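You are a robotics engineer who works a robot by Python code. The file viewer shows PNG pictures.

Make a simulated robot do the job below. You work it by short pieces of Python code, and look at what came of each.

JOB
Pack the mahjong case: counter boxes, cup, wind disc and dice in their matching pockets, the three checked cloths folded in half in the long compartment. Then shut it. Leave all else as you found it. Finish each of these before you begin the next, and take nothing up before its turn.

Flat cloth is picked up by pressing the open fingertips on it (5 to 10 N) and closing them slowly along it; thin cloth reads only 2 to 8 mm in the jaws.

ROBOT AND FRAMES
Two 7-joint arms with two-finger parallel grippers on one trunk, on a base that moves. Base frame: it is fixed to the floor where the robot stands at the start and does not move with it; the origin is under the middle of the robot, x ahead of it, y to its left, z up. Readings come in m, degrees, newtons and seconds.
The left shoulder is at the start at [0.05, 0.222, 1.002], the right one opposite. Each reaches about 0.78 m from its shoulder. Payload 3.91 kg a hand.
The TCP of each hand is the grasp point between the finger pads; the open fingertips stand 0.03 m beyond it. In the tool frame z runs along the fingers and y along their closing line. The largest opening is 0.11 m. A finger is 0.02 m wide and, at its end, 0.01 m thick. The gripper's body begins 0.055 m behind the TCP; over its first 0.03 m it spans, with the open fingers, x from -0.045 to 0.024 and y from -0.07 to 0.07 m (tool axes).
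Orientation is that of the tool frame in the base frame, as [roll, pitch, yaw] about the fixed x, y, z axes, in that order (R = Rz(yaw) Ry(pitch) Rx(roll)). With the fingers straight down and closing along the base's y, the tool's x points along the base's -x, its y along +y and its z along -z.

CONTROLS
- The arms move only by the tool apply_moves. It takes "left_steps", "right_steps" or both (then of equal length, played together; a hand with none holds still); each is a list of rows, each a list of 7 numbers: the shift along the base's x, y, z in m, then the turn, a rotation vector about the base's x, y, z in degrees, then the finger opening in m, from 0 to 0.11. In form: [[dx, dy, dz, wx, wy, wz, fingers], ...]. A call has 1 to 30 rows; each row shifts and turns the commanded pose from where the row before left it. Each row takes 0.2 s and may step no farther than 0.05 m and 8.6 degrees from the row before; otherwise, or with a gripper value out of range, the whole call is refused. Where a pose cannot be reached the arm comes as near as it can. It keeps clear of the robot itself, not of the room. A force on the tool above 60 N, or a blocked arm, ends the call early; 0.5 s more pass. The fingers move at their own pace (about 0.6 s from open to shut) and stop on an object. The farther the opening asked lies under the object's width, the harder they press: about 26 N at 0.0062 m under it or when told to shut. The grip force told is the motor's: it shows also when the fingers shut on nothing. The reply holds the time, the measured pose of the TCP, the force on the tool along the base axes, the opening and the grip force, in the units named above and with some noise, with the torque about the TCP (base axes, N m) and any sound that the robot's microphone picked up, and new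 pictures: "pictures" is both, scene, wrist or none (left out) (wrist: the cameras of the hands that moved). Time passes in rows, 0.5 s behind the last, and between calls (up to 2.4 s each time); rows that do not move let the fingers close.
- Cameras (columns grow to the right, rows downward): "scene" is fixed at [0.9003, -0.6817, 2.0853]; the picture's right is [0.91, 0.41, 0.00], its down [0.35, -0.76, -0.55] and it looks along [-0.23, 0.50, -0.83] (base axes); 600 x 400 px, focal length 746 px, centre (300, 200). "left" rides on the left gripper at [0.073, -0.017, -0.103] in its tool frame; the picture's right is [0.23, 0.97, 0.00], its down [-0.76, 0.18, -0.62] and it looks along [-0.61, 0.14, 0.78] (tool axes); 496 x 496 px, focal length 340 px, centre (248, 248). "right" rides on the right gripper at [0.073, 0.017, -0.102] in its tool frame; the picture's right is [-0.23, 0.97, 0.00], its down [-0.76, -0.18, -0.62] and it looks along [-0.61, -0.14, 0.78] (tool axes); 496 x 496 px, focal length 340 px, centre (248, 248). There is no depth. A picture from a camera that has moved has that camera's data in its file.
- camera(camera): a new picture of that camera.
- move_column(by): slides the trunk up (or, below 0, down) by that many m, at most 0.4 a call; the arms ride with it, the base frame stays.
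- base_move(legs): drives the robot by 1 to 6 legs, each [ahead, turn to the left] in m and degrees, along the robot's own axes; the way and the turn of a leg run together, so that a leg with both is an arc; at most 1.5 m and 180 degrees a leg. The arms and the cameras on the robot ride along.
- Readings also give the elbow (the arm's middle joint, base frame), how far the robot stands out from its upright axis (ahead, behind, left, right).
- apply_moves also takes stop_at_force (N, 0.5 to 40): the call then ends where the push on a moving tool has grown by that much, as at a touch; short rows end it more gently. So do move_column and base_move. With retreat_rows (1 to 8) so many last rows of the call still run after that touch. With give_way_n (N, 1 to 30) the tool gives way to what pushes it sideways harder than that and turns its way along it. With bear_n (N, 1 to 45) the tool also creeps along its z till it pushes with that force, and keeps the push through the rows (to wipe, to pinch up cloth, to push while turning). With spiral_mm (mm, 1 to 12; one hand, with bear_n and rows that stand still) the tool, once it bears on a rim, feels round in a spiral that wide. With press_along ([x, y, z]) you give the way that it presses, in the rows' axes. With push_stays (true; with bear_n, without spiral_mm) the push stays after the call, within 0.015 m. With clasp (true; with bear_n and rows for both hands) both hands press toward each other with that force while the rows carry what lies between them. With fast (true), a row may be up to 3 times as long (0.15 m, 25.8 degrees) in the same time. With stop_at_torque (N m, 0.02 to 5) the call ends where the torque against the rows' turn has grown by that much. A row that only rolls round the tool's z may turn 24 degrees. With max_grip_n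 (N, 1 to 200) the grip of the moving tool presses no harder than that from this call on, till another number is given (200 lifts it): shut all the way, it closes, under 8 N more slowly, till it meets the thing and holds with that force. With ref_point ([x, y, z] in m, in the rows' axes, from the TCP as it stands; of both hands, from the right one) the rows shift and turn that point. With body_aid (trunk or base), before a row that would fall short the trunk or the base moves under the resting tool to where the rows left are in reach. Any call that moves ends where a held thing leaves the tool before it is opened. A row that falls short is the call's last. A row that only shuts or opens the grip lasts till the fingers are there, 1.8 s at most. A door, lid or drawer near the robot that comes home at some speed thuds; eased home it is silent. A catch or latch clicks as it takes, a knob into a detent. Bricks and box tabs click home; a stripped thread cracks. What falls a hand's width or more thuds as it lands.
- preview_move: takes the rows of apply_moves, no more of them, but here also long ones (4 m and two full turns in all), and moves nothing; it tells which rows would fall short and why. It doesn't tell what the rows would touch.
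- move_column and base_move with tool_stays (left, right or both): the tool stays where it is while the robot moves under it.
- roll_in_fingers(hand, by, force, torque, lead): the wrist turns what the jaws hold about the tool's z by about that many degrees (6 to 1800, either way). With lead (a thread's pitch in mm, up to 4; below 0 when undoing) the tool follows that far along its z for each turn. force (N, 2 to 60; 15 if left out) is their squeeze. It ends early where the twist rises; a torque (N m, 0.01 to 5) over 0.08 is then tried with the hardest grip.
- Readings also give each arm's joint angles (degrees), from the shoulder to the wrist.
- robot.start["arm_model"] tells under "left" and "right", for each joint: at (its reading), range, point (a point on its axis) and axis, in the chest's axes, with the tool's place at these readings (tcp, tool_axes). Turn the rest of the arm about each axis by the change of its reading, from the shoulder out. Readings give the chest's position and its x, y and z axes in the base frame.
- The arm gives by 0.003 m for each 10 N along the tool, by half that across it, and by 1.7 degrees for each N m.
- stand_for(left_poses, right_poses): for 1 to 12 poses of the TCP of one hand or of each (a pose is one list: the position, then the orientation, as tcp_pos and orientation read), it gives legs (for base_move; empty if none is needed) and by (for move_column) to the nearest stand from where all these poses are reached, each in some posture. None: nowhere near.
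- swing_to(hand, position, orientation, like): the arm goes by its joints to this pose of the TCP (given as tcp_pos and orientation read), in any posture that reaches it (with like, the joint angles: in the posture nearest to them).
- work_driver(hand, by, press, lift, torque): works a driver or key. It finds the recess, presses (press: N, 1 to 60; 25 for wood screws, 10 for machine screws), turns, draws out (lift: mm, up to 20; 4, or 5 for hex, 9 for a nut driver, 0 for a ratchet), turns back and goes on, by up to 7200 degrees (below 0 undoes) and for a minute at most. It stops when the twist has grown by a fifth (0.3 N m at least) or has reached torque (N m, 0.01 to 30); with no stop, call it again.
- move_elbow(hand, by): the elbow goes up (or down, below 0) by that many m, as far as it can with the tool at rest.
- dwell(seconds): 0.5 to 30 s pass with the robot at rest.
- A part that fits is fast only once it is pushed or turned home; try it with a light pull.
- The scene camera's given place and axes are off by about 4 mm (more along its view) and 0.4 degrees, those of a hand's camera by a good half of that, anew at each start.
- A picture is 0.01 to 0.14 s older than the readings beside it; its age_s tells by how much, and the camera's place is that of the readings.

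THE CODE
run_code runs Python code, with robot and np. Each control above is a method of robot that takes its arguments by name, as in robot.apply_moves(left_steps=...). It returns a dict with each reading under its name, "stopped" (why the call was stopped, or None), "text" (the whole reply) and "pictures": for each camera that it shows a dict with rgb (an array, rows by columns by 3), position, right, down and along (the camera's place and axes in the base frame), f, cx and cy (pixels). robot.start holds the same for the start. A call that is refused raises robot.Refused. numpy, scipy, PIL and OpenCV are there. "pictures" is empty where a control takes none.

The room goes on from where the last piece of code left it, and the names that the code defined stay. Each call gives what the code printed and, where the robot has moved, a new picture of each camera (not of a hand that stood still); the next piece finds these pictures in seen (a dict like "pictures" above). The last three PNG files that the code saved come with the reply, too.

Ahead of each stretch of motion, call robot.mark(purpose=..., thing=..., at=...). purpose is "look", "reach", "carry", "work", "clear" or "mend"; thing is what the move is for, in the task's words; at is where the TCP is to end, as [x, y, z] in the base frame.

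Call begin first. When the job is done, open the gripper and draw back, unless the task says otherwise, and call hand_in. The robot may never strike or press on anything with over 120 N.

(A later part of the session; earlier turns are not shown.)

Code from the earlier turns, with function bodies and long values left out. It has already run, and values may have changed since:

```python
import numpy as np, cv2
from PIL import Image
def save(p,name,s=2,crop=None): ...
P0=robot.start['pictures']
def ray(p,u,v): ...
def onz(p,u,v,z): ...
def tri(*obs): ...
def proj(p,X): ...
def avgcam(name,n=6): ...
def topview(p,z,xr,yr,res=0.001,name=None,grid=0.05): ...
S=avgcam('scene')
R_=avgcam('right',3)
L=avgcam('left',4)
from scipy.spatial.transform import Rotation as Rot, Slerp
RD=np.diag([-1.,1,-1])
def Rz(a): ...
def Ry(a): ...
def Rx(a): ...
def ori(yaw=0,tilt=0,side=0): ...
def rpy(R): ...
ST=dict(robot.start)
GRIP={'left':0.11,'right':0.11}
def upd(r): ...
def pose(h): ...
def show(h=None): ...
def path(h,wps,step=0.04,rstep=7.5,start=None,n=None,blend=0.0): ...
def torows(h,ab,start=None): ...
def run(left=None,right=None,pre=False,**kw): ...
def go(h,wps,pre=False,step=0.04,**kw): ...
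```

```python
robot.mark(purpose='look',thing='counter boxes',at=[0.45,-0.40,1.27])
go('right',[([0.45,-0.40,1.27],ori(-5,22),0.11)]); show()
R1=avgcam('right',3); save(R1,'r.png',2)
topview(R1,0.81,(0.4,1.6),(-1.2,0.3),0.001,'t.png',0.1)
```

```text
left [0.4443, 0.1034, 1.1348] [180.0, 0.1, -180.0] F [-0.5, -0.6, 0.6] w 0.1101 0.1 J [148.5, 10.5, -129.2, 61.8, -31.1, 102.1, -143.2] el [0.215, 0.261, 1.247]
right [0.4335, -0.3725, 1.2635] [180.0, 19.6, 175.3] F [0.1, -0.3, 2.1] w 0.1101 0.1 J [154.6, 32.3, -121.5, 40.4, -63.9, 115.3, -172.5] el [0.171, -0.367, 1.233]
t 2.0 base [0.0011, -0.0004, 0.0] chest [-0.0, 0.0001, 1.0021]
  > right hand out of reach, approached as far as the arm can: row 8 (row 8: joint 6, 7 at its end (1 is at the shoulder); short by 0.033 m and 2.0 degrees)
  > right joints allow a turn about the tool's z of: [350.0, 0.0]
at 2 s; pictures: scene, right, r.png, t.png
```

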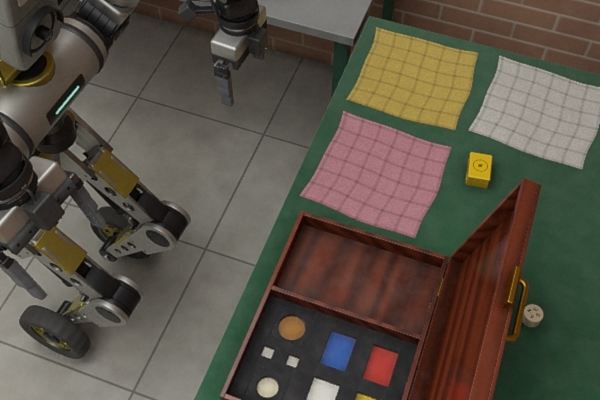

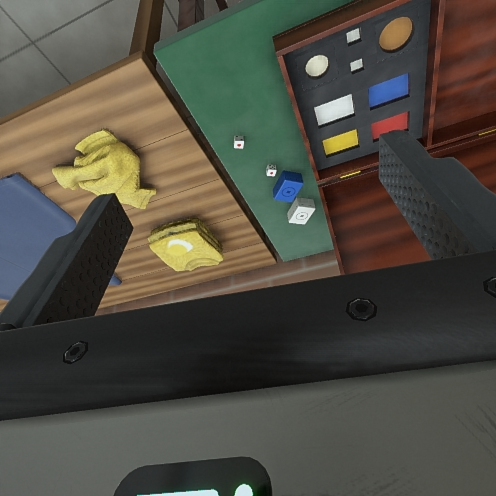

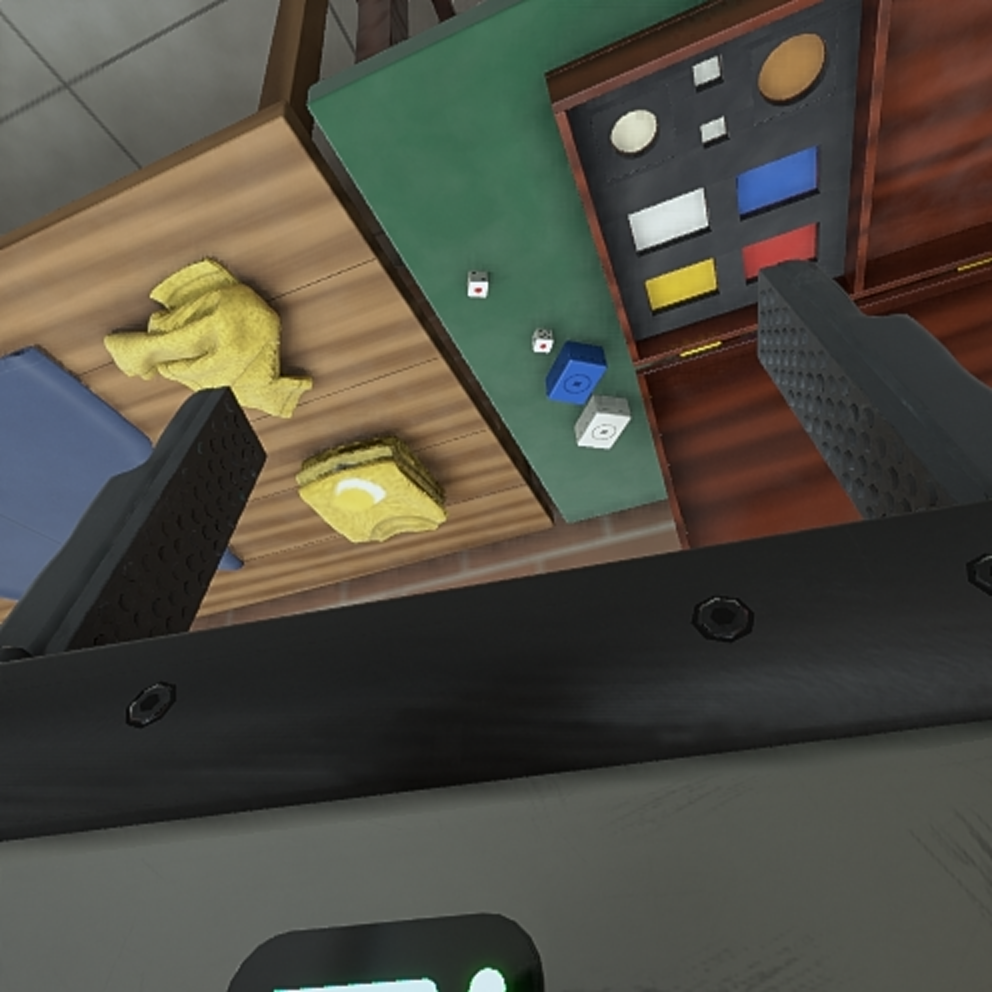

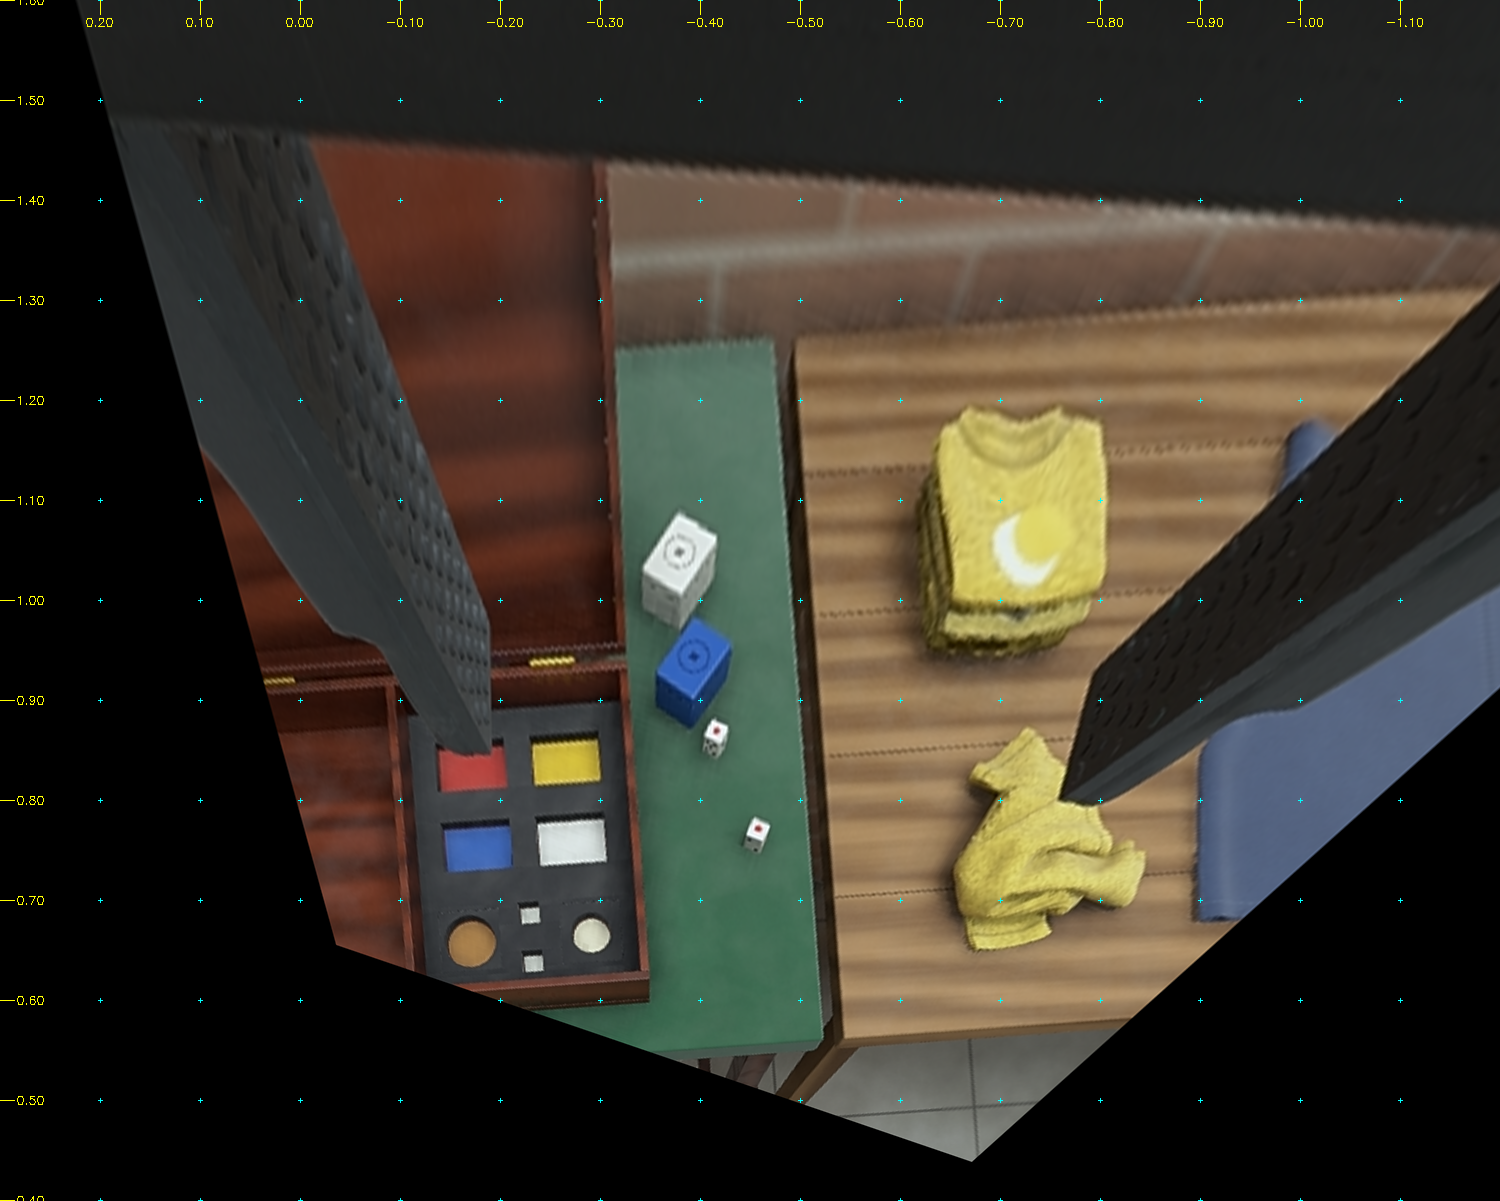

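```python
S=avgcam('scene',5); save(S,'s.png',4,(0,0,300,400))
print(ST['text'])
AM=robot.start['arm_model']
def fk(h,q,full=False):
    m=AM[h]; R=np.eye(3); t=np.zeros(3); pts=[];axs=[]
    for i in range(7):
        a=np.array(m['axis'][i]);a=a/np.linalg.norm(a);p=np.array(m['point'][i])
        pts.append(R@p+t);axs.append(R@a)
        Ri=cv2.Rodrigues(a*np.radians(q[i]-m['at'][i]))[0]
        t=R@(p-Ri@p)+t; R=R@Ri
    P=R@np.array(m['tcp'])+t; Rt=R@np.array(m['tool_axes']).T
    return (P,Rt,np.array(pts),np.array(axs)) if full else (P,Rt)
P,Rt=fk('right',ST['right_joint angles']); print(P+ST['chest position'],rpy(Rt))
for h in('left','right'):
    P,Rt,pts,axs=fk(h,[0,0,0,0,0,0,0],True); print(h,P,'\n',Rt,'\n',pts,'\n',axs)
```

```text
time_s: 2.0
left_tcp_pos: [0.4443, 0.1034, 1.1348]
left_orientation: [180.0, 0.1, -180.0]
left_contact_force: [-0.5, -0.6, 0.6]
left_torque: [0.08, 0.02, 0.16]
left_grip_width: 0.1101
left_finger_force: 0.1
left_joint angles: [148.5, 10.5, -129.2, 61.8, -31.1, 102.1, -143.2]
left_elbow: [0.215, 0.261, 1.247]
right_tcp_pos: [0.4335, -0.3725, 1.2635]
right_orientation: [180.0, 19.6, 175.3]
right_contact_force: [0.1, -0.3, 2.1]
right_torque: [-0.11, 0.15, 0.11]
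right_grip_width: 0.1101
right_finger_force: 0.1
right_joint angles: [154.6, 32.3, -121.5, 40.4, -63.9, 115.3, -172.5]
right_elbow: [0.171, -0.367, 1.233]
right hand out of reach, approached as far as the arm can: row 8 (row 8: joint 6, 7 at its end (1 is at the shoulder); short by 0.033 m and 2.0 degrees)
right joints allow a turn about the tool's z of: [350.0, 0.0]
trunk travel left (down, up): [-0.244, 0.239]
robot x, y, heading: [0.0011, -0.0004, 0.0]
stands out: [0.49, 0.29, 0.34, 0.44]
chest position: [-0.0, 0.0001, 1.0021]
chest axes: [[1.0, 0.0, 0.0], [0.0, 1.0, -0.0001], [0.0, 0.0001, 1.0]]
[ 0.4333 -0.3726  1.2636] [np.float64(-179.96235006128725), np.float64(19.585936870346412), np.float64(175.28584286395576)]
left [ 0.05    0.2222 -0.7756] 
 [[-1.     -0.0001  0.0001]
 [-0.0001  1.     -0.0001]
 [-0.0001 -0.0001 -1.    ]] 
 [[ 0.05    0.1578  0.    ]
 [ 0.05    0.2222  0.    ]
 [ 0.05    0.2223 -0.0893]
 [ 0.0701  0.2223 -0.2976]
 [ 0.0501  0.2223 -0.3898]
 [ 0.05    0.2223 -0.5856]
 [ 0.05    0.2222 -0.6406]] 
 [[ 0.     -1.      0.    ]
 [ 1.      0.      0.    ]
 [-0.0001  0.0001  1.    ]
 [ 0.     -1.      0.0001]
 [-0.0001  0.0001  1.    ]
 [ 0.     -1.      0.0001]
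 [-0.0001  0.0001  1.    ]]
right [ 0.0501 -0.2222 -0.7756] 
 [[-1.     -0.0001  0.0002]
 [-0.      1.      0.    ]
 [-0.0002  0.     -1.    ]] 
 [[ 0.05   -0.1578  0.    ]
 [ 0.05   -0.2222  0.    ]
 [ 0.05   -0.2222 -0.0893]
 [ 0.07   -0.2222 -0.2977]
 [ 0.05   -0.2223 -0.3898]
 [ 0.0501 -0.2223 -0.5856]
 [ 0.0501 -0.2223 -0.6406]] 
 [[ 0.     -1.      0.    ]
 [-1.      0.     -0.0001]
 [ 0.0001  0.     -1.    ]
 [-0.     -1.     -0.    ]
 [ 0.0001 -0.     -1.    ]
 [-0.     -1.     -0.    ]
 [ 0.0002  0.     -1.    ]]
at 2 s; pictures: s.png
```

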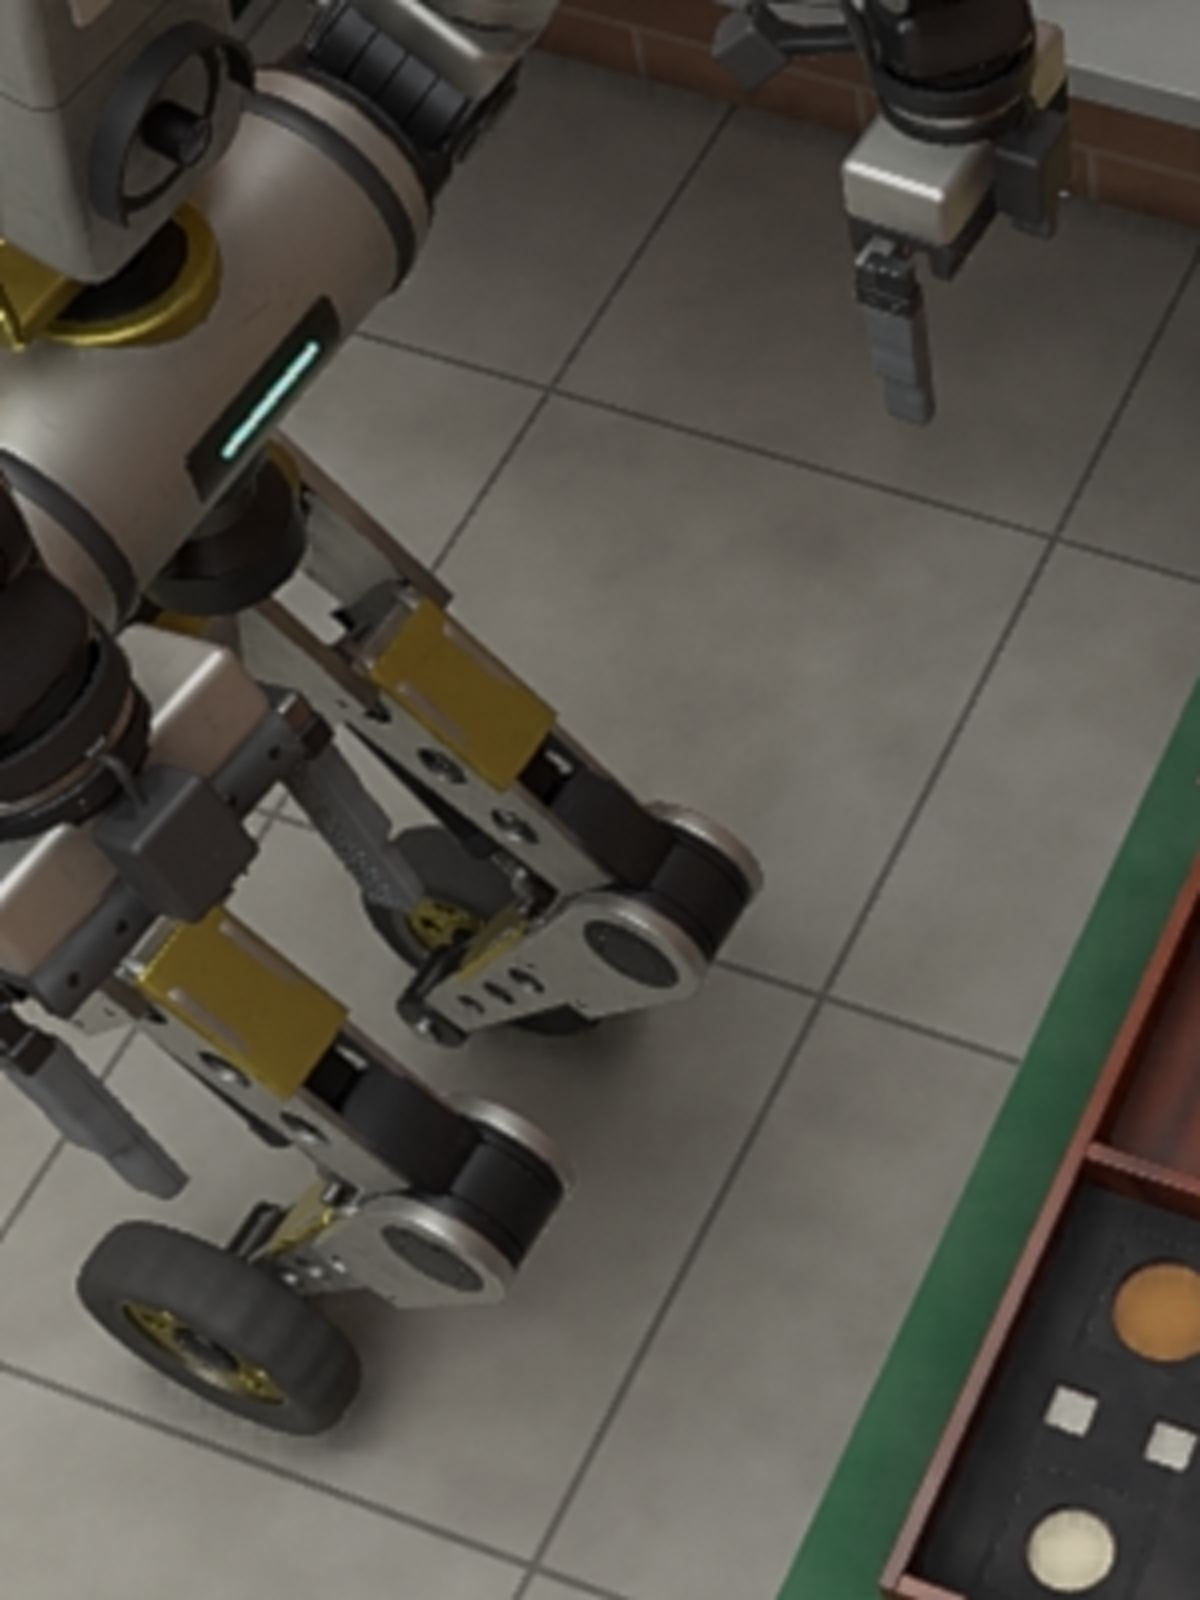

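```python
def ony(p,u,v,y):
    o,d=ray(p,u,v); return o+d*(y-o[1])/d[1]
print('LED',ony(S,270/4,400/4,0.0))
print('waist',ony(S,235/4,590/4,0.0), ony(S,300/4,540/4,0.0))
for y in (0.08,0.1,0.12): print('knee L',y,ony(S,735/4,900/4,y),' knee R',ony(S,545/4,1190/4,-y))
for y in (0.08,0.1,0.12): print('thigh plate L',y,ony(S,410/4,630/4,y),ony(S,530/4,750/4,y),' R',ony(S,185/4,950/4,-y),ony(S,315/4,1055/4,-y))
print('wheel R',onz(S,205/4,1340/4,0.1))
print('pelvis',ony(P0['scene'],50/3,570/3,-0.08),ony(P0['scene'],170/3,480/3,0.0))
# case corners
print('near right top',tri((S,664/3,1190/3),(R_,364/2,524/2),(R1,553/2,107/2)))
print('near right bottom',tri((R_,369/2,495/2),(R1,545/2,73/2)))
print('cup pocket',tri((S,876/3,984/3),(R1,792/2,68/2)))
print('disc pocket',tri((S,803/3,1162/3),(R1,633/2,132/2)))
print('die1',tri((S,804/3,1057/3),(R1,706/2,70/2)))
print('die2',tri((S,878/3,1085/3),(R1,713/2,130/2)))
print('blue near-left',tri((S,997/3,995/3),(R1,817/2,147/2)))
print('hinge left',tri((S,1322/3,861/3),(R1,975/2,265/2)))
for z in (1.12,1.14,1.16): print('lid top left',z,onz(S,1577/3,536/3,z),onz(S,1621/3,554/3,z))
print('case far left top',onz(S,1343/3,772/3,0.848),'near left top',onz(S,905/3,634/3,0.848))
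save(R1,'r.png',5,(220,0,460,260))
```

```text
LED [0.1001 0.     1.0027]
waist [0.0182 0.     0.8105] [0.0826 0.     0.8869]
knee L 0.08 [0.2386 0.08   0.524 ]  knee R [ 0.1652 -0.08    0.3577]
knee L 0.1 [0.2212 0.1    0.483 ]  knee R [ 0.1897 -0.1     0.4151]
knee L 0.12 [0.2039 0.12   0.442 ]  knee R [ 0.2141 -0.12    0.4725]
thigh plate L 0.08 [0.0473 0.08   0.6941] [0.1102 0.08   0.6091]  R [-0.0643 -0.08    0.4974] [ 0.0079 -0.08    0.4176]
thigh plate L 0.1 [0.0249 0.1    0.6576] [0.0895 0.1    0.5703]  R [-0.0322 -0.1     0.5501] [ 0.0376 -0.1     0.473 ]
thigh plate L 0.12 [0.0025 0.12   0.6211] [0.0687 0.12   0.5315]  R [-0.0001 -0.12    0.6029] [ 0.0672 -0.12    0.5284]
wheel R [-0.1029 -0.1926  0.1   ]
pelvis [-0.0763 -0.08    0.6977] [-0.0062 -0.      0.7521]
near right top (array([ 0.6031, -0.3486,  0.8459]), [0.0017, 0.0011, 0.0008])
near right bottom (array([ 0.6009, -0.3483,  0.805 ]), [0.0004, 0.0004])
cup pocket (array([ 0.6526, -0.1735,  0.8154]), [0.0005, 0.0005])
disc pocket (array([ 0.661 , -0.293 ,  0.8154]), [0.0004, 0.0004])
die1 (array([ 0.633 , -0.2347,  0.8148]), [0.0001, 0.0001])
die2 (array([ 0.681 , -0.2319,  0.8155]), [0.0005, 0.0005])
blue near-left (array([ 0.7232, -0.1505,  0.8183]), [0.0006, 0.0006])
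hinge left (array([ 0.875 , -0.0039,  0.8515]), [0.0028, 0.0028])
lid top left 1.12 [0.9416 0.0896 1.12  ] [0.9657 0.0878 1.12  ]
lid top left 1.14 [0.9407 0.0736 1.14  ] [0.9643 0.0719 1.14  ]
lid top left 1.16 [0.9399 0.0576 1.16  ] [0.963  0.0559 1.16  ]
case far left top [0.8666 0.0666 0.848 ] near left top [0.5719 0.0462 0.848 ]
at 2 s; pictures: r.png
```

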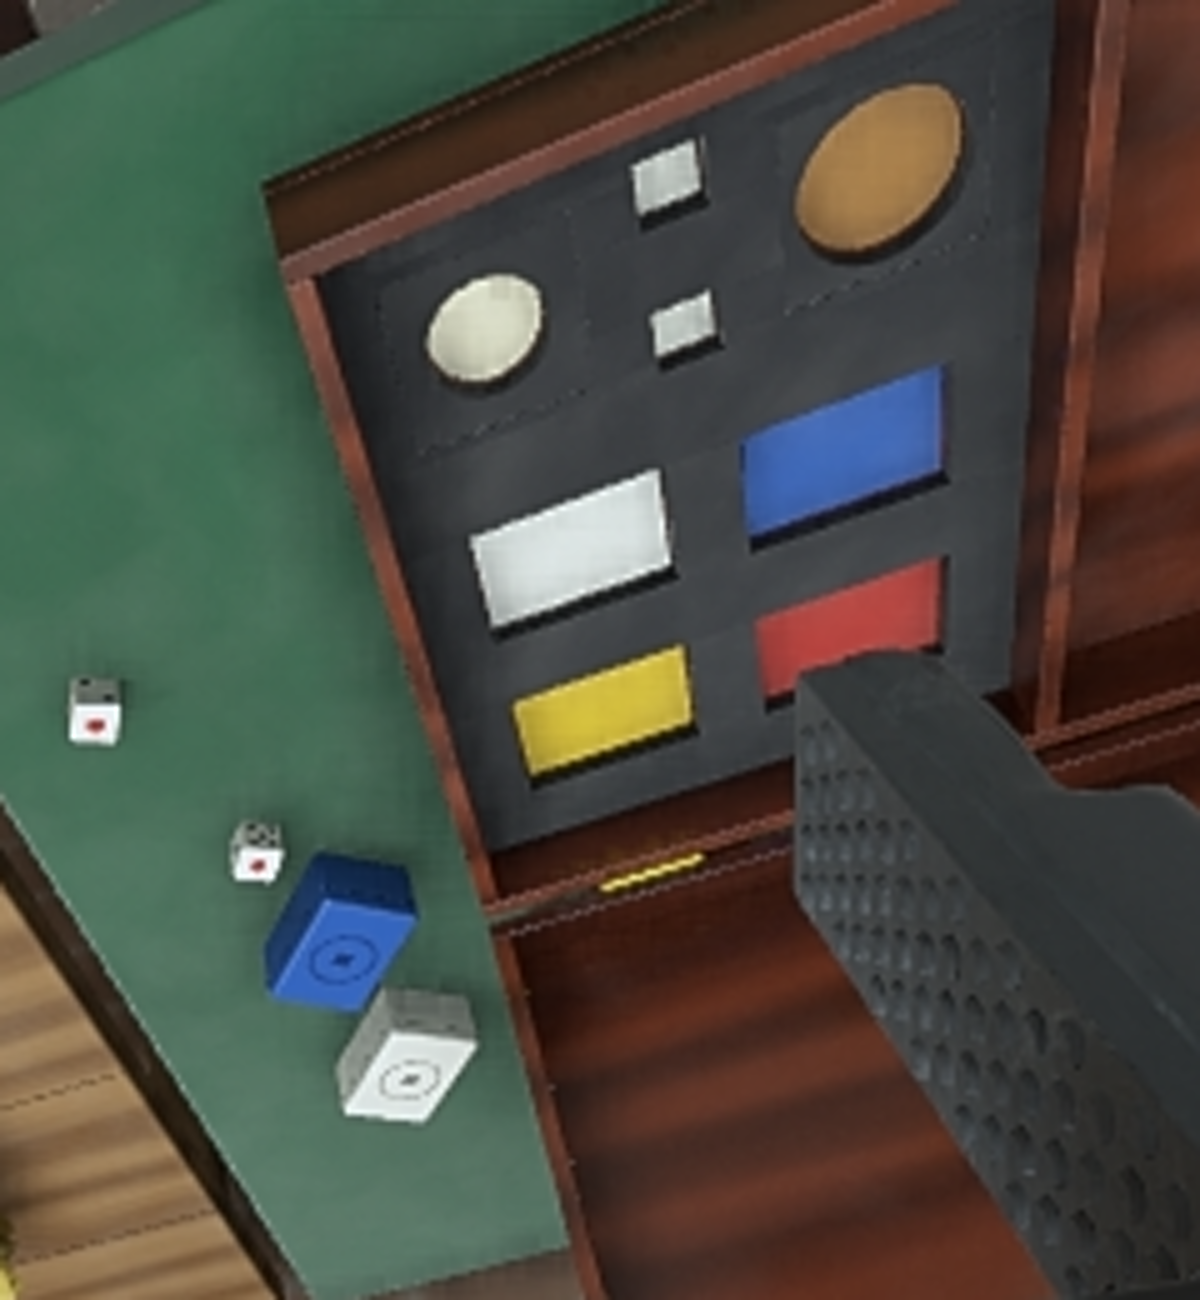

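```python
def boxc(lo,hi): return np.array([[x,y,z] for x in(lo[0],hi[0]) for y in(lo[1],hi[1]) for z in(lo[2],hi[2])])
EDG=[(0,1),(2,3),(4,5),(6,7),(0,2),(1,3),(4,6),(5,7),(0,4),(1,5),(2,6),(3,7)]
def gboxes(h,w):
    s=-1 if h=='left' else 1
    return [((-0.01,w/2,-0.005),(0.01,w/2+0.012,0.03)),((-0.01,-w/2-0.012,-0.005),(0.01,-w/2,0.03)),
            ((-0.011,w/2,-0.055),(0.011,w/2+0.018,-0.005)),((-0.011,-w/2-0.018,-0.055),(0.011,-w/2,-0.005)),
            ((-0.024,-0.07,-0.11),(0.024,0.07,-0.055)),((-0.045,-0.022,-0.11),(-0.02,0.022,-0.055)),
            ((-0.04,-0.04,-0.23),(0.04,0.04,-0.11)),
            ((0.04,s*0.017-0.02,-0.135),(0.10,s*0.017+0.02,-0.095))]
def drawboxes(p,boxes,s,crop,name,col=(0,255,255)):
    im=np.asarray(p['rgb']).astype(np.uint8)[crop[1]:crop[3],crop[0]:crop[2]]
    im=cv2.resize(im,None,fx=s,fy=s,interpolation=cv2.INTER_CUBIC)
    for C in boxes:
        uv=[((proj(p,c)-crop[:2])*s) for c in C]
        for a,b in EDG: cv2.line(im,tuple(int(round(v*16)) for v in uv[a]),tuple(int(round(v*16)) for v in uv[b]),col,1,cv2.LINE_AA,4)
    Image.fromarray(im).save(name)
def gworld(h,P,R,w): return [boxc(*b)@R.T+P for b in gboxes(h,w)]
drawboxes(S,gworld('left',*pose('left'),0.11),8,(160,0,290,120),'a.png')
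drawboxes(S,gworld('right',*pose('right'),0.11),7,(0,110,120,310),'b.png')
drawboxes(P0['scene'],gworld('right',np.array([0.3048,-0.1533,1.2195]),RD,0.11),7,(0,0,140,170),'c.png')
```

```text
at 2 s; pictures: a.png, b.png, c.png
```

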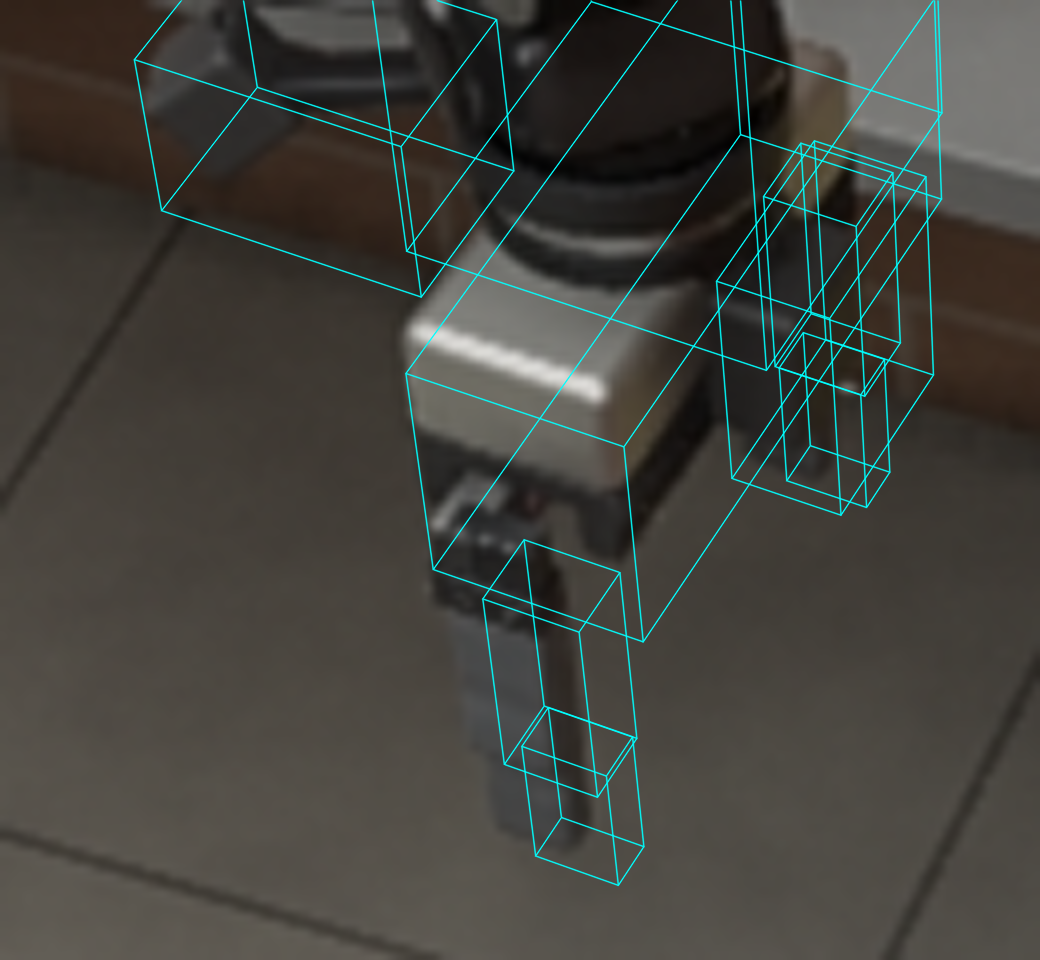

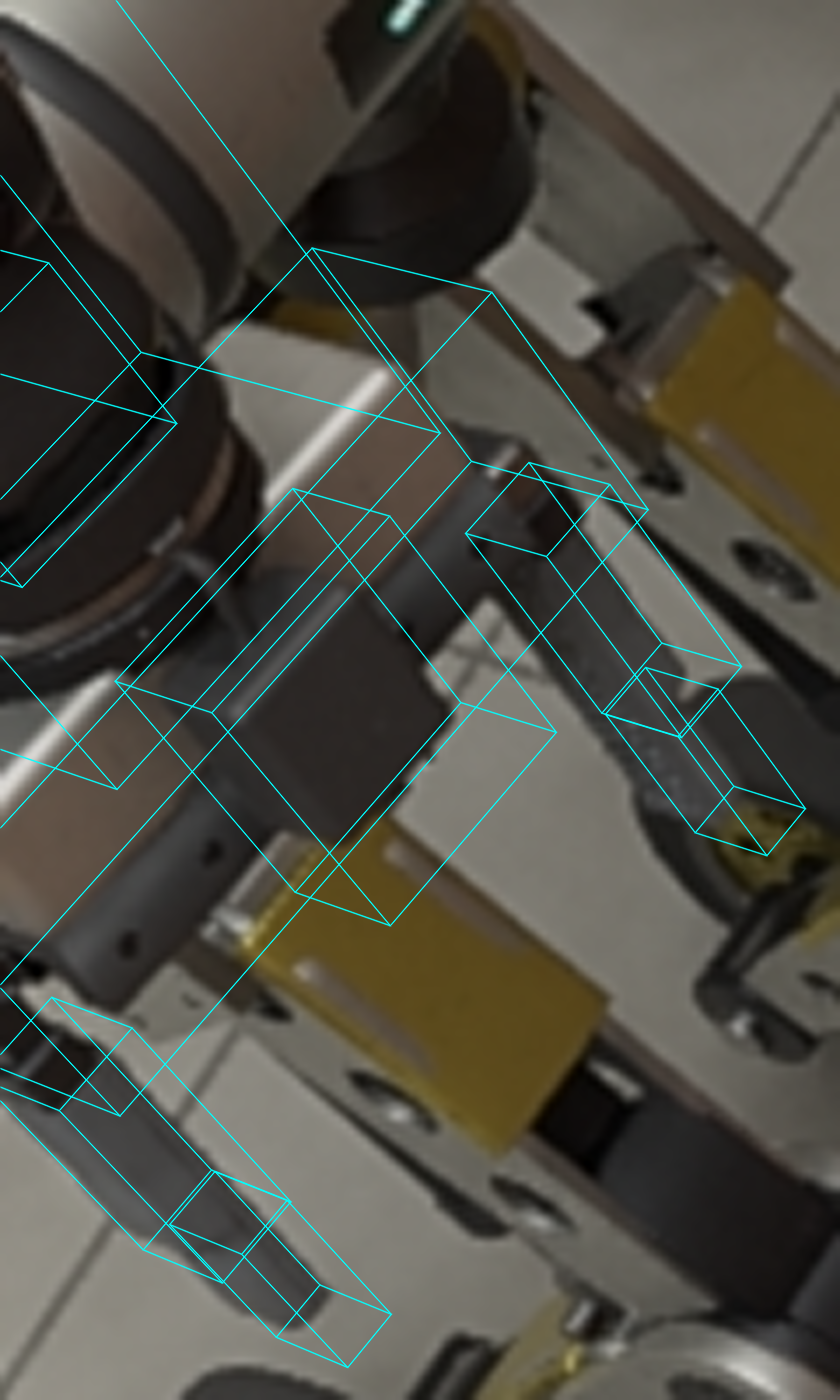

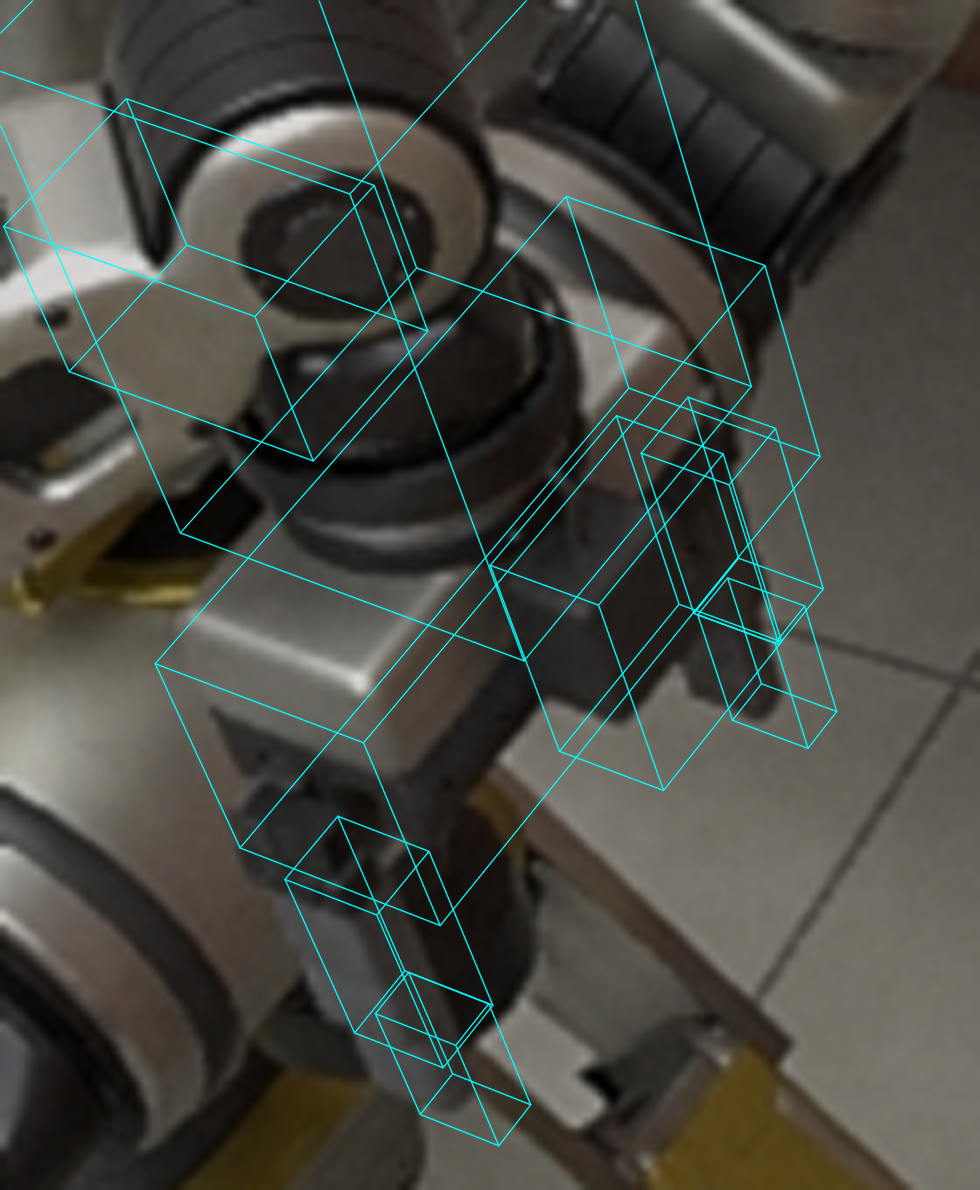

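```python
import warnings; warnings.filterwarnings('ignore')
LIM=np.array(AM['left']['range'])
UE=np.array([0.02,0,-0.2976]); FW=np.array([-0.02,0,-0.288])
def rx(a):
    c,s=np.cos(np.radians(a)),np.sin(np.radians(a)); return np.array([[1,0,0],[0,c,-s],[0,s,c]])
def ry(a):
    c,s=np.cos(np.radians(a)),np.sin(np.radians(a)); return np.array([[c,0,s],[0,1,0],[-s,0,c]])
def rz(a):
    c,s=np.cos(np.radians(a)),np.sin(np.radians(a)); return np.array([[c,-s,0],[s,c,0],[0,0,1]])
Rx,Ry,Rz=rx,ry,rz
_q4=np.linspace(8,144,400); _d=np.array([np.linalg.norm(UE+ry(-q)@FW) for q in _q4])
def shoulder(h,B): 
    s=1 if h=='left' else -1
    return np.array([B[0],B[1],B[3]])+rz(B[2])@np.array([0.05,s*0.2222,0])
def base(): return (*ST['robot x, y, heading'],ST['chest position'][2])
def ik(h,P,R,B,psi):
    """psi: swivel, 0 = elbow up, 90 = elbow outward. returns list of (q, S,E,W)"""
    s=1 if h=='left' else -1; Rb=rz(B[2]); S_=shoulder(h,B)
    W=np.array(P)-0.19*R[:,2]; w=Rb.T@(W-S_); d=np.linalg.norm(w)
    if d>_d[0] or d<_d[-1]: return []
    q4=np.interp(-d,-_d,_q4); w0=UE+ry(-q4)@FW
    a0=w0/np.linalg.norm(w0); e0=UE-a0*(UE@a0); e0/=np.linalg.norm(e0)+1e-12
    a=w/d; up=np.array([0,0,1.])-a*a[2]; up/=np.linalg.norm(up); out=s*np.cross(up,a)
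    e=np.cos(np.radians(psi))*up+np.sin(np.radians(psi))*out
    Ru=np.stack([a,e,np.cross(a,e)],1)@np.stack([a0,e0,np.cross(a0,e0)],1).T
    b=np.degrees(np.arcsin(-Ru[1,2])); A=np.degrees(np.arctan2(Ru[0,2],Ru[2,2])); c=np.degrees(np.arctan2(Ru[1,0],Ru[1,1]))
    wrap=lambda x:(x+180)%360-180
    sh=[(-A,s*b,s*c),(wrap(-A+180),wrap(s*(180-b)),wrap(s*c+180))]
    M=(Ru@ry(-q4)).T@Rb.T@R@RD
    be=np.degrees(np.arccos(np.clip(M[2,2],-1,1))); al=np.degrees(np.arctan2(M[1,2],M[0,2])); ga=np.degrees(np.arctan2(M[2,1],-M[2,0]))
    wr=[(s*al,-be,s*ga),(wrap(s*al+180),be,wrap(s*ga+180))]
    E=S_+Rb@Ru@UE; res=[]
    for x in sh:
        for y in wr:
            q=np.array([*x,q4,*y]); res.append((q,S_,E,W))
    return res
def margin(q): return float(np.min(np.minimum(q-LIM[:,0],LIM[:,1]-q)[[0,1,2,4,5,6]]))
def psi_of(h):
    B=base(); s=1 if h=='left' else -1; P,R,pts,ax=fk(h,ST[h+'_joint angles'],True)
    w=pts[5]-pts[1]; a=w/np.linalg.norm(w); up=np.array([0,0,1.])-a*a[2]; up/=np.linalg.norm(up); out=s*np.cross(up,a); e=pts[3]-pts[1]
    return np.degrees(np.arctan2(e@out,e@up))
for h in('left','right'):
    print(h,psi_of(h),[(np.round(x[0],1)) for x in ik(h,*pose(h),base(),psi_of(h)) if margin(x[0])>-1])
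# obstacles as oriented boxes (centre, R, half)
CY=4.2; CR=rz(CY); HL=np.array([0.868,0.066,0.846])   # hinge, left end
def lidbox(ang=105):
    Rl=CR@ry(ang)   # lid frame: -x runs from hinge to front edge, +z is its outside
    return (HL+Rl@np.array([-0.15,-0.2,0.0135]),Rl,np.array([0.15,0.2,0.0135]))
def lidparts(ang=105):
    Rl=CR@ry(ang)
    return [lidbox(ang),(HL+Rl@np.array([-0.25,-0.2,0.045]),Rl,np.array([0.02,0.06,0.02])),(HL+Rl@np.array([-0.305,-0.2,0.015]),Rl,np.array([0.015,0.04,0.01]))]
TABLE=(np.array([0.885,0.1,0.785]),CR,np.array([0.35,0.6,0.02]))
def sdf(X,ob):
    q=np.abs((X-ob[0])@ob[1])-ob[2]; return np.linalg.norm(np.maximum(q,0),axis=-1)+np.minimum(q.max(-1),0)
def boxpts(lo,hi,d=0.01):
    g=[np.linspace(lo[i],hi[i],max(2,int(np.ceil((hi[i]-lo[i])/d))+1)) for i in range(3)]
    X=np.stack(np.meshgrid(*g,indexing='ij'),-1).reshape(-1,3)
    return X[np.any((np.abs(X-lo)<1e-9)|(np.abs(X-hi)<1e-9),axis=1)]
_gp={}
def gpts(h,w):
    k=(h,round(w,3))
    if k not in _gp:
        b=gboxes(h,w); del b[6]
        _gp[k]=np.vstack([boxpts(np.array(l),np.array(u)) for l,u in b])
    return _gp[k]
def handclear(h,P,R,w,obs):
    X=gpts(h,w)@R.T+P; C=np.array([P-t*R[:,2] for t in np.linspace(0.12,0.19,6)])
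    return min(min(sdf(X,o).min(),sdf(C,o).min()-0.042) for o in obs)
def armclear(S_,E,W,obs):
    t=np.linspace(0,1,12)[:,None]
    return min(min(sdf(S_+(E-S_)*t,o).min()-0.055,(sdf(E+(W-E)*t,o)-(0.055-0.013*t[:,0])).min()) for o in obs)
def best(h,P,R,B,obs=None,psis=range(-10,150,10),q6pos=True,verbose=False):
    obs=obs or lidparts()+[TABLE]; o=[]
    for psi in psis:
        for q,S_,E,W in ik(h,P,R,B,psi):
            if margin(q)>1 and (q[5]>0 or not q6pos): o.append((psi,round(margin(q)),round(armclear(S_,E,W,obs),3),np.round(q)))
    return o
def summ(name,h,P,R,B,w=0.07):
    o=best(h,np.array(P),R,B); d=np.linalg.norm(np.array(P)-0.19*R[:,2]-shoulder(h,B))
    print(name,'d %.3f hand %.3f'%(d,handclear(h,np.array(P),R,w,lidparts())),[(a,b,float(c)) for a,b,c,_ in o][::2])
for B in [(0.42,-0.12,0,1.12),(0.42,-0.12,0,1.05)]:
    print(B)
    summ('ypick','left',[0.855,0.30,0.845],ori(10),B)
    summ('yplace','left',[0.835,-0.265,0.855],ori(4),B)
    summ('bpick','right',[0.915,-0.39,0.845],ori(-36,0,15),B)
    summ('bpick','right',[0.915,-0.39,0.845],ori(54,15,0),B)
    summ('wpick','right',[1.0,-0.38,0.845],ori(-36,0,15),B)
    summ('wpick','right',[1.0,-0.38,0.845],ori(54,15,0),B)
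    summ('bplace','right',[0.747,-0.18,0.855],ori(4,15),B)
    summ('bplace','right',[0.747,-0.18,0.855],ori(-86,0,15),B)
```

```text
left 39.77897176360126 [array([ 148.7,   10.7, -129.3,   62.2,  149. , -102. ,   36.8]), array([ 148.7,   10.7, -129.3,   62.2,  -31. ,  102. , -143.2])]
right 82.3690079641781 [array([ 154.8,   32.5, -121.6,   40.9,  116.3, -115.2,    7.8]), array([ 154.8,   32.5, -121.6,   40.9,  -63.7,  115.2, -172.2]), array([ -25.2,  147.5,   58.4,   40.9,  116.3, -115.2,    7.8]), array([ -25.2,  147.5,   58.4,   40.9,  -63.7,  115.2, -172.2])]
(0.42, -0.12, 0, 1.12)
ypick d 0.441 hand 0.164 [(30, 8, 0.188), (50, 10, 0.188), (60, 3, 0.188), (80, 22, 0.188), (100, 20, 0.183), (120, 12, 0.121)]
yplace d 0.523 hand 0.028 [(50, 2, 0.065), (70, 6, 0.065), (90, 9, 0.065), (110, 8, 0.065), (130, 6, 0.065)]
bpick d 0.435 hand 0.002 [(40, 5, 0.074), (60, 13, 0.074), (80, 44, 0.074), (100, 40, 0.074), (120, 26, 0.074), (140, 14, 0.065)]
bpick d 0.435 hand 0.022 [(40, 5, 0.074), (60, 13, 0.074), (80, 11, 0.074), (100, 13, 0.074), (120, 17, 0.074), (140, 14, 0.065)]
wpick d 0.515 hand -0.010 [(50, 10, 0.05), (70, 33, 0.05), (90, 47, 0.05), (110, 36, 0.05), (130, 26, 0.05)]
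wpick d 0.515 hand 0.006 [(50, 10, 0.05), (70, 26, 0.05), (90, 23, 0.05), (110, 25, 0.05), (130, 26, 0.05)]
bplace d 0.289 hand 0.122 [(30, 5, 0.189), (50, 15, 0.189), (70, 29, 0.181), (90, 29, 0.177), (110, 14, 0.133), (130, 1, 0.059)]
bplace d 0.289 hand 0.086 [(30, 5, 0.189), (50, 15, 0.189), (70, 29, 0.181), (90, 29, 0.177), (110, 14, 0.133), (130, 1, 0.059)]
(0.42, -0.12, 0, 1.05)
ypick d 0.433 hand 0.164 [(30, 4, 0.188), (50, 15, 0.188), (70, 9, 0.188), (80, 22, 0.188), (100, 19, 0.148), (120, 5, 0.083)]
yplace d 0.518 hand 0.028 [(40, 1, 0.065), (60, 6, 0.065), (80, 9, 0.065), (100, 9, 0.065), (120, 6, 0.065), (140, 1, 0.065)]
bpick d 0.426 hand 0.002 [(40, 4, 0.074), (60, 9, 0.074), (70, 23, 0.074), (90, 41, 0.074), (110, 26, 0.074), (130, 12, 0.051)]
bpick d 0.426 hand 0.022 [(40, 4, 0.074), (60, 9, 0.074), (70, 13, 0.074), (90, 10, 0.074), (110, 11, 0.074), (130, 12, 0.051)]
wpick d 0.508 hand -0.010 [(50, 8, 0.05), (70, 31, 0.05), (90, 40, 0.05), (110, 29, 0.05), (130, 18, 0.05)]
wpick d 0.508 hand 0.006 [(50, 8, 0.05), (70, 24, 0.05), (90, 21, 0.05), (110, 22, 0.05), (130, 18, 0.05)]
bplace d 0.278 hand 0.122 [(10, 2, 0.189), (30, 10, 0.189), (50, 22, 0.189), (70, 37, 0.187), (90, 24, 0.17), (110, 7, 0.096)]
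bplace d 0.278 hand 0.086 [(10, 2, 0.189), (30, 10, 0.189), (50, 22, 0.189), (70, 37, 0.187), (90, 24, 0.17), (110, 7, 0.096)]
at 2 s; pictures: none, as the robot has not moved
```

```python
import time
def search(h,T,B,w=0.06,yaws=range(-180,180,15),tilts=(0,15,25,35,45,-15,-25,-35,-45),top=3,extra=[],psis=range(20,150,15)):
    obs=lidparts()+extra; res=[]
    for yaw in yaws:
        for t in tilts:
            R=ori(yaw,t); P=np.array(T)-0.015*R[:,2]
            d=np.linalg.norm(P-0.19*R[:,2]-shoulder(h,B))
            if d>0.575: continue
            hc=handclear(h,P,R,w,obs)
            if hc<0: continue
            o=best(h,P,R,B,obs+[TABLE],psis=psis)
            if o:
                b=max(o,key=lambda x:x[2]); res.append((round(float(min(hc,b[2])),3),yaw,t,b[0],b[1],round(float(d),3)))
    res.sort(reverse=True); return res[:top]
t0=time.time()
for B in [(0.44,-0.12,0,1.05),(0.45,-0.25,20,1.05),(0.46,-0.3,35,1.05)]:
    for T in [(1.02,-0.27,0.835),(1.02,-0.2,0.835),(1.05,-0.14,0.835)]:
        print(B,T,search('right',T,B))
for B in [(0.43,0,0,1.05),(0.42,0.1,-15,1.05),(0.43,0.0,-25,1.05),(0.42,0.15,-35,1.05)]:
    print(B,'disc',search('left',(1.05,0.03,0.82),B))
print(time.time()-t0)
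```

```text
(0.44, -0.12, 0, 1.05) (1.02, -0.27, 0.835) [(0.013, 105, 35, 80, 32, 0.564), (0.013, -75, -35, 80, 32, 0.564), (0.003, 105, 25, 80, 34, 0.553)]
(0.44, -0.12, 0, 1.05) (1.02, -0.2, 0.835) [(-0.005, 90, 45, 80, 46, 0.535), (-0.005, -90, -45, 80, 46, 0.535), (-0.011, 105, 45, 80, 34, 0.572)]
(0.44, -0.12, 0, 1.05) (1.05, -0.14, 0.835) [(-0.049, 75, 25, 140, 26, 0.551), (-0.049, -105, -25, 140, 26, 0.551), (-0.053, 90, 45, 95, 36, 0.567)]
(0.45, -0.25, 20, 1.05) (1.02, -0.27, 0.835) [(0.053, 135, 45, 95, 18, 0.558), (0.053, -45, -45, 95, 18, 0.558), (0.043, 135, 35, 95, 22, 0.54)]
(0.45, -0.25, 20, 1.05) (1.02, -0.2, 0.835) [(0.028, 120, 45, 95, 36, 0.537), (0.028, -60, -45, 95, 36, 0.537), (0.023, 105, 45, 95, 50, 0.5)]
(0.45, -0.25, 20, 1.05) (1.05, -0.14, 0.835) [(-0.005, 105, 45, 95, 48, 0.544), (-0.005, -75, -45, 95, 48, 0.544), (-0.007, 90, 45, 95, 41, 0.507)]
(0.46, -0.3, 35, 1.05) (1.02, -0.27, 0.835) [(0.062, 150, 45, 95, 15, 0.533), (0.062, -30, -45, 95, 15, 0.533), (0.059, 150, 35, 95, 19, 0.511)]
(0.46, -0.3, 35, 1.05) (1.02, -0.2, 0.835) [(0.045, 135, 45, 95, 30, 0.521), (0.045, -45, -45, 95, 30, 0.521), (0.039, 120, 45, 95, 44, 0.486)]
(0.46, -0.3, 35, 1.05) (1.05, -0.14, 0.835) [(0.024, 105, 45, 95, 51, 0.496), (0.024, -75, -45, 95, 56, 0.496), (0.02, 120, 45, 95, 42, 0.533)]
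(0.43, 0, 0, 1.05) disc [(0.047, 105, -35, 95, 39, 0.549), (0.047, 105, -45, 80, 43, 0.542), (0.047, -75, 45, 80, 43, 0.542)]
(0.42, 0.1, -15, 1.05) disc [(0.067, 90, -45, 95, 49, 0.546), (0.067, -90, 45, 95, 49, 0.546), (0.059, 90, -35, 95, 46, 0.55)]
(0.43, 0.0, -25, 1.05) disc [(0.096, 60, -45, 95, 25, 0.56), (0.096, -120, 45, 95, 25, 0.56), (0.084, 60, -35, 95, 29, 0.545)]
(0.42, 0.15, -35, 1.05) disc [(0.099, 60, -45, 65, 30, 0.561), (0.099, -120, 45, 65, 30, 0.561), (0.09, 60, -35, 95, 35, 0.551)]
1.9507973194122314
at 2 s; pictures: none, as the robot has not moved
```

```python
def sim_legs(B,legs):
    x,y,a=B[:3]; out=[]
    for d,t in legs:
        for i in range(50):
            a+=t/100; x+=d/50*np.cos(np.radians(a)); y+=d/50*np.sin(np.radians(a)); a+=t/100
        out.append((round(x,3),round(y,3),round(a,1)))
    return out
from scipy.optimize import least_squares
f=lambda v: np.array(sim_legs(base(),[[0.10,v[0]],[v[1],0],[0.12,30-v[0]]])[-1][:2])-[0.32,-0.36]
best_=min(((np.linalg.norm(f([a,d])),a,d) for a in range(-80,-40) for d in np.arange(0.1,0.5,0.005)))
print(best_); a,d=best_[1:]
legs=[[0.10,a],[float(d),0],[0.12,30-a]]; print(legs,sim_legs(base(),legs))
robot.mark(purpose='reach',thing='counter boxes',at=[0.88,-0.47,1.34])
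upd(robot.move_column(by=0.08))
upd(robot.base_move(legs=legs)); show()
R2=avgcam('right',3); L2=avgcam('left',4); save(R2,'r.png',2); save(L2,'l.png',2)
```

```text
(np.float64(0.0010000000000000009), -64, np.float64(0.31000000000000016))
[[0.1, -64], [0.31000000000000016, 0], [0.12, 94]] [(np.float64(0.082), np.float64(-0.051), -64.0), (np.float64(0.217), np.float64(-0.329), -64.0), (np.float64(0.32), np.float64(-0.361), 30.0)]
left [0.6483, -0.0308, 1.2149] [-180.0, 0.1, -149.0] F [-0.6, -0.3, -0.7] w 0.1101 0.1 J [148.4, 10.6, -129.0, 61.7, -31.2, 102.2, -143.1] el [0.371, -0.013, 1.327]
right [0.8833, -0.4441, 1.3435] [-179.8, 19.8, -153.5] F [-0.9, -1.3, 0.7] w 0.1101 0.0 J [154.7, 32.5, -121.2, 40.8, -64.2, 115.2, -172.4] el [0.656, -0.575, 1.313]
t 12.4 base [0.3212, -0.3516, 31.3] chest [0.3205, -0.3479, 1.0816]
at 12 s; pictures: scene, right, left, r.png, l.png
```

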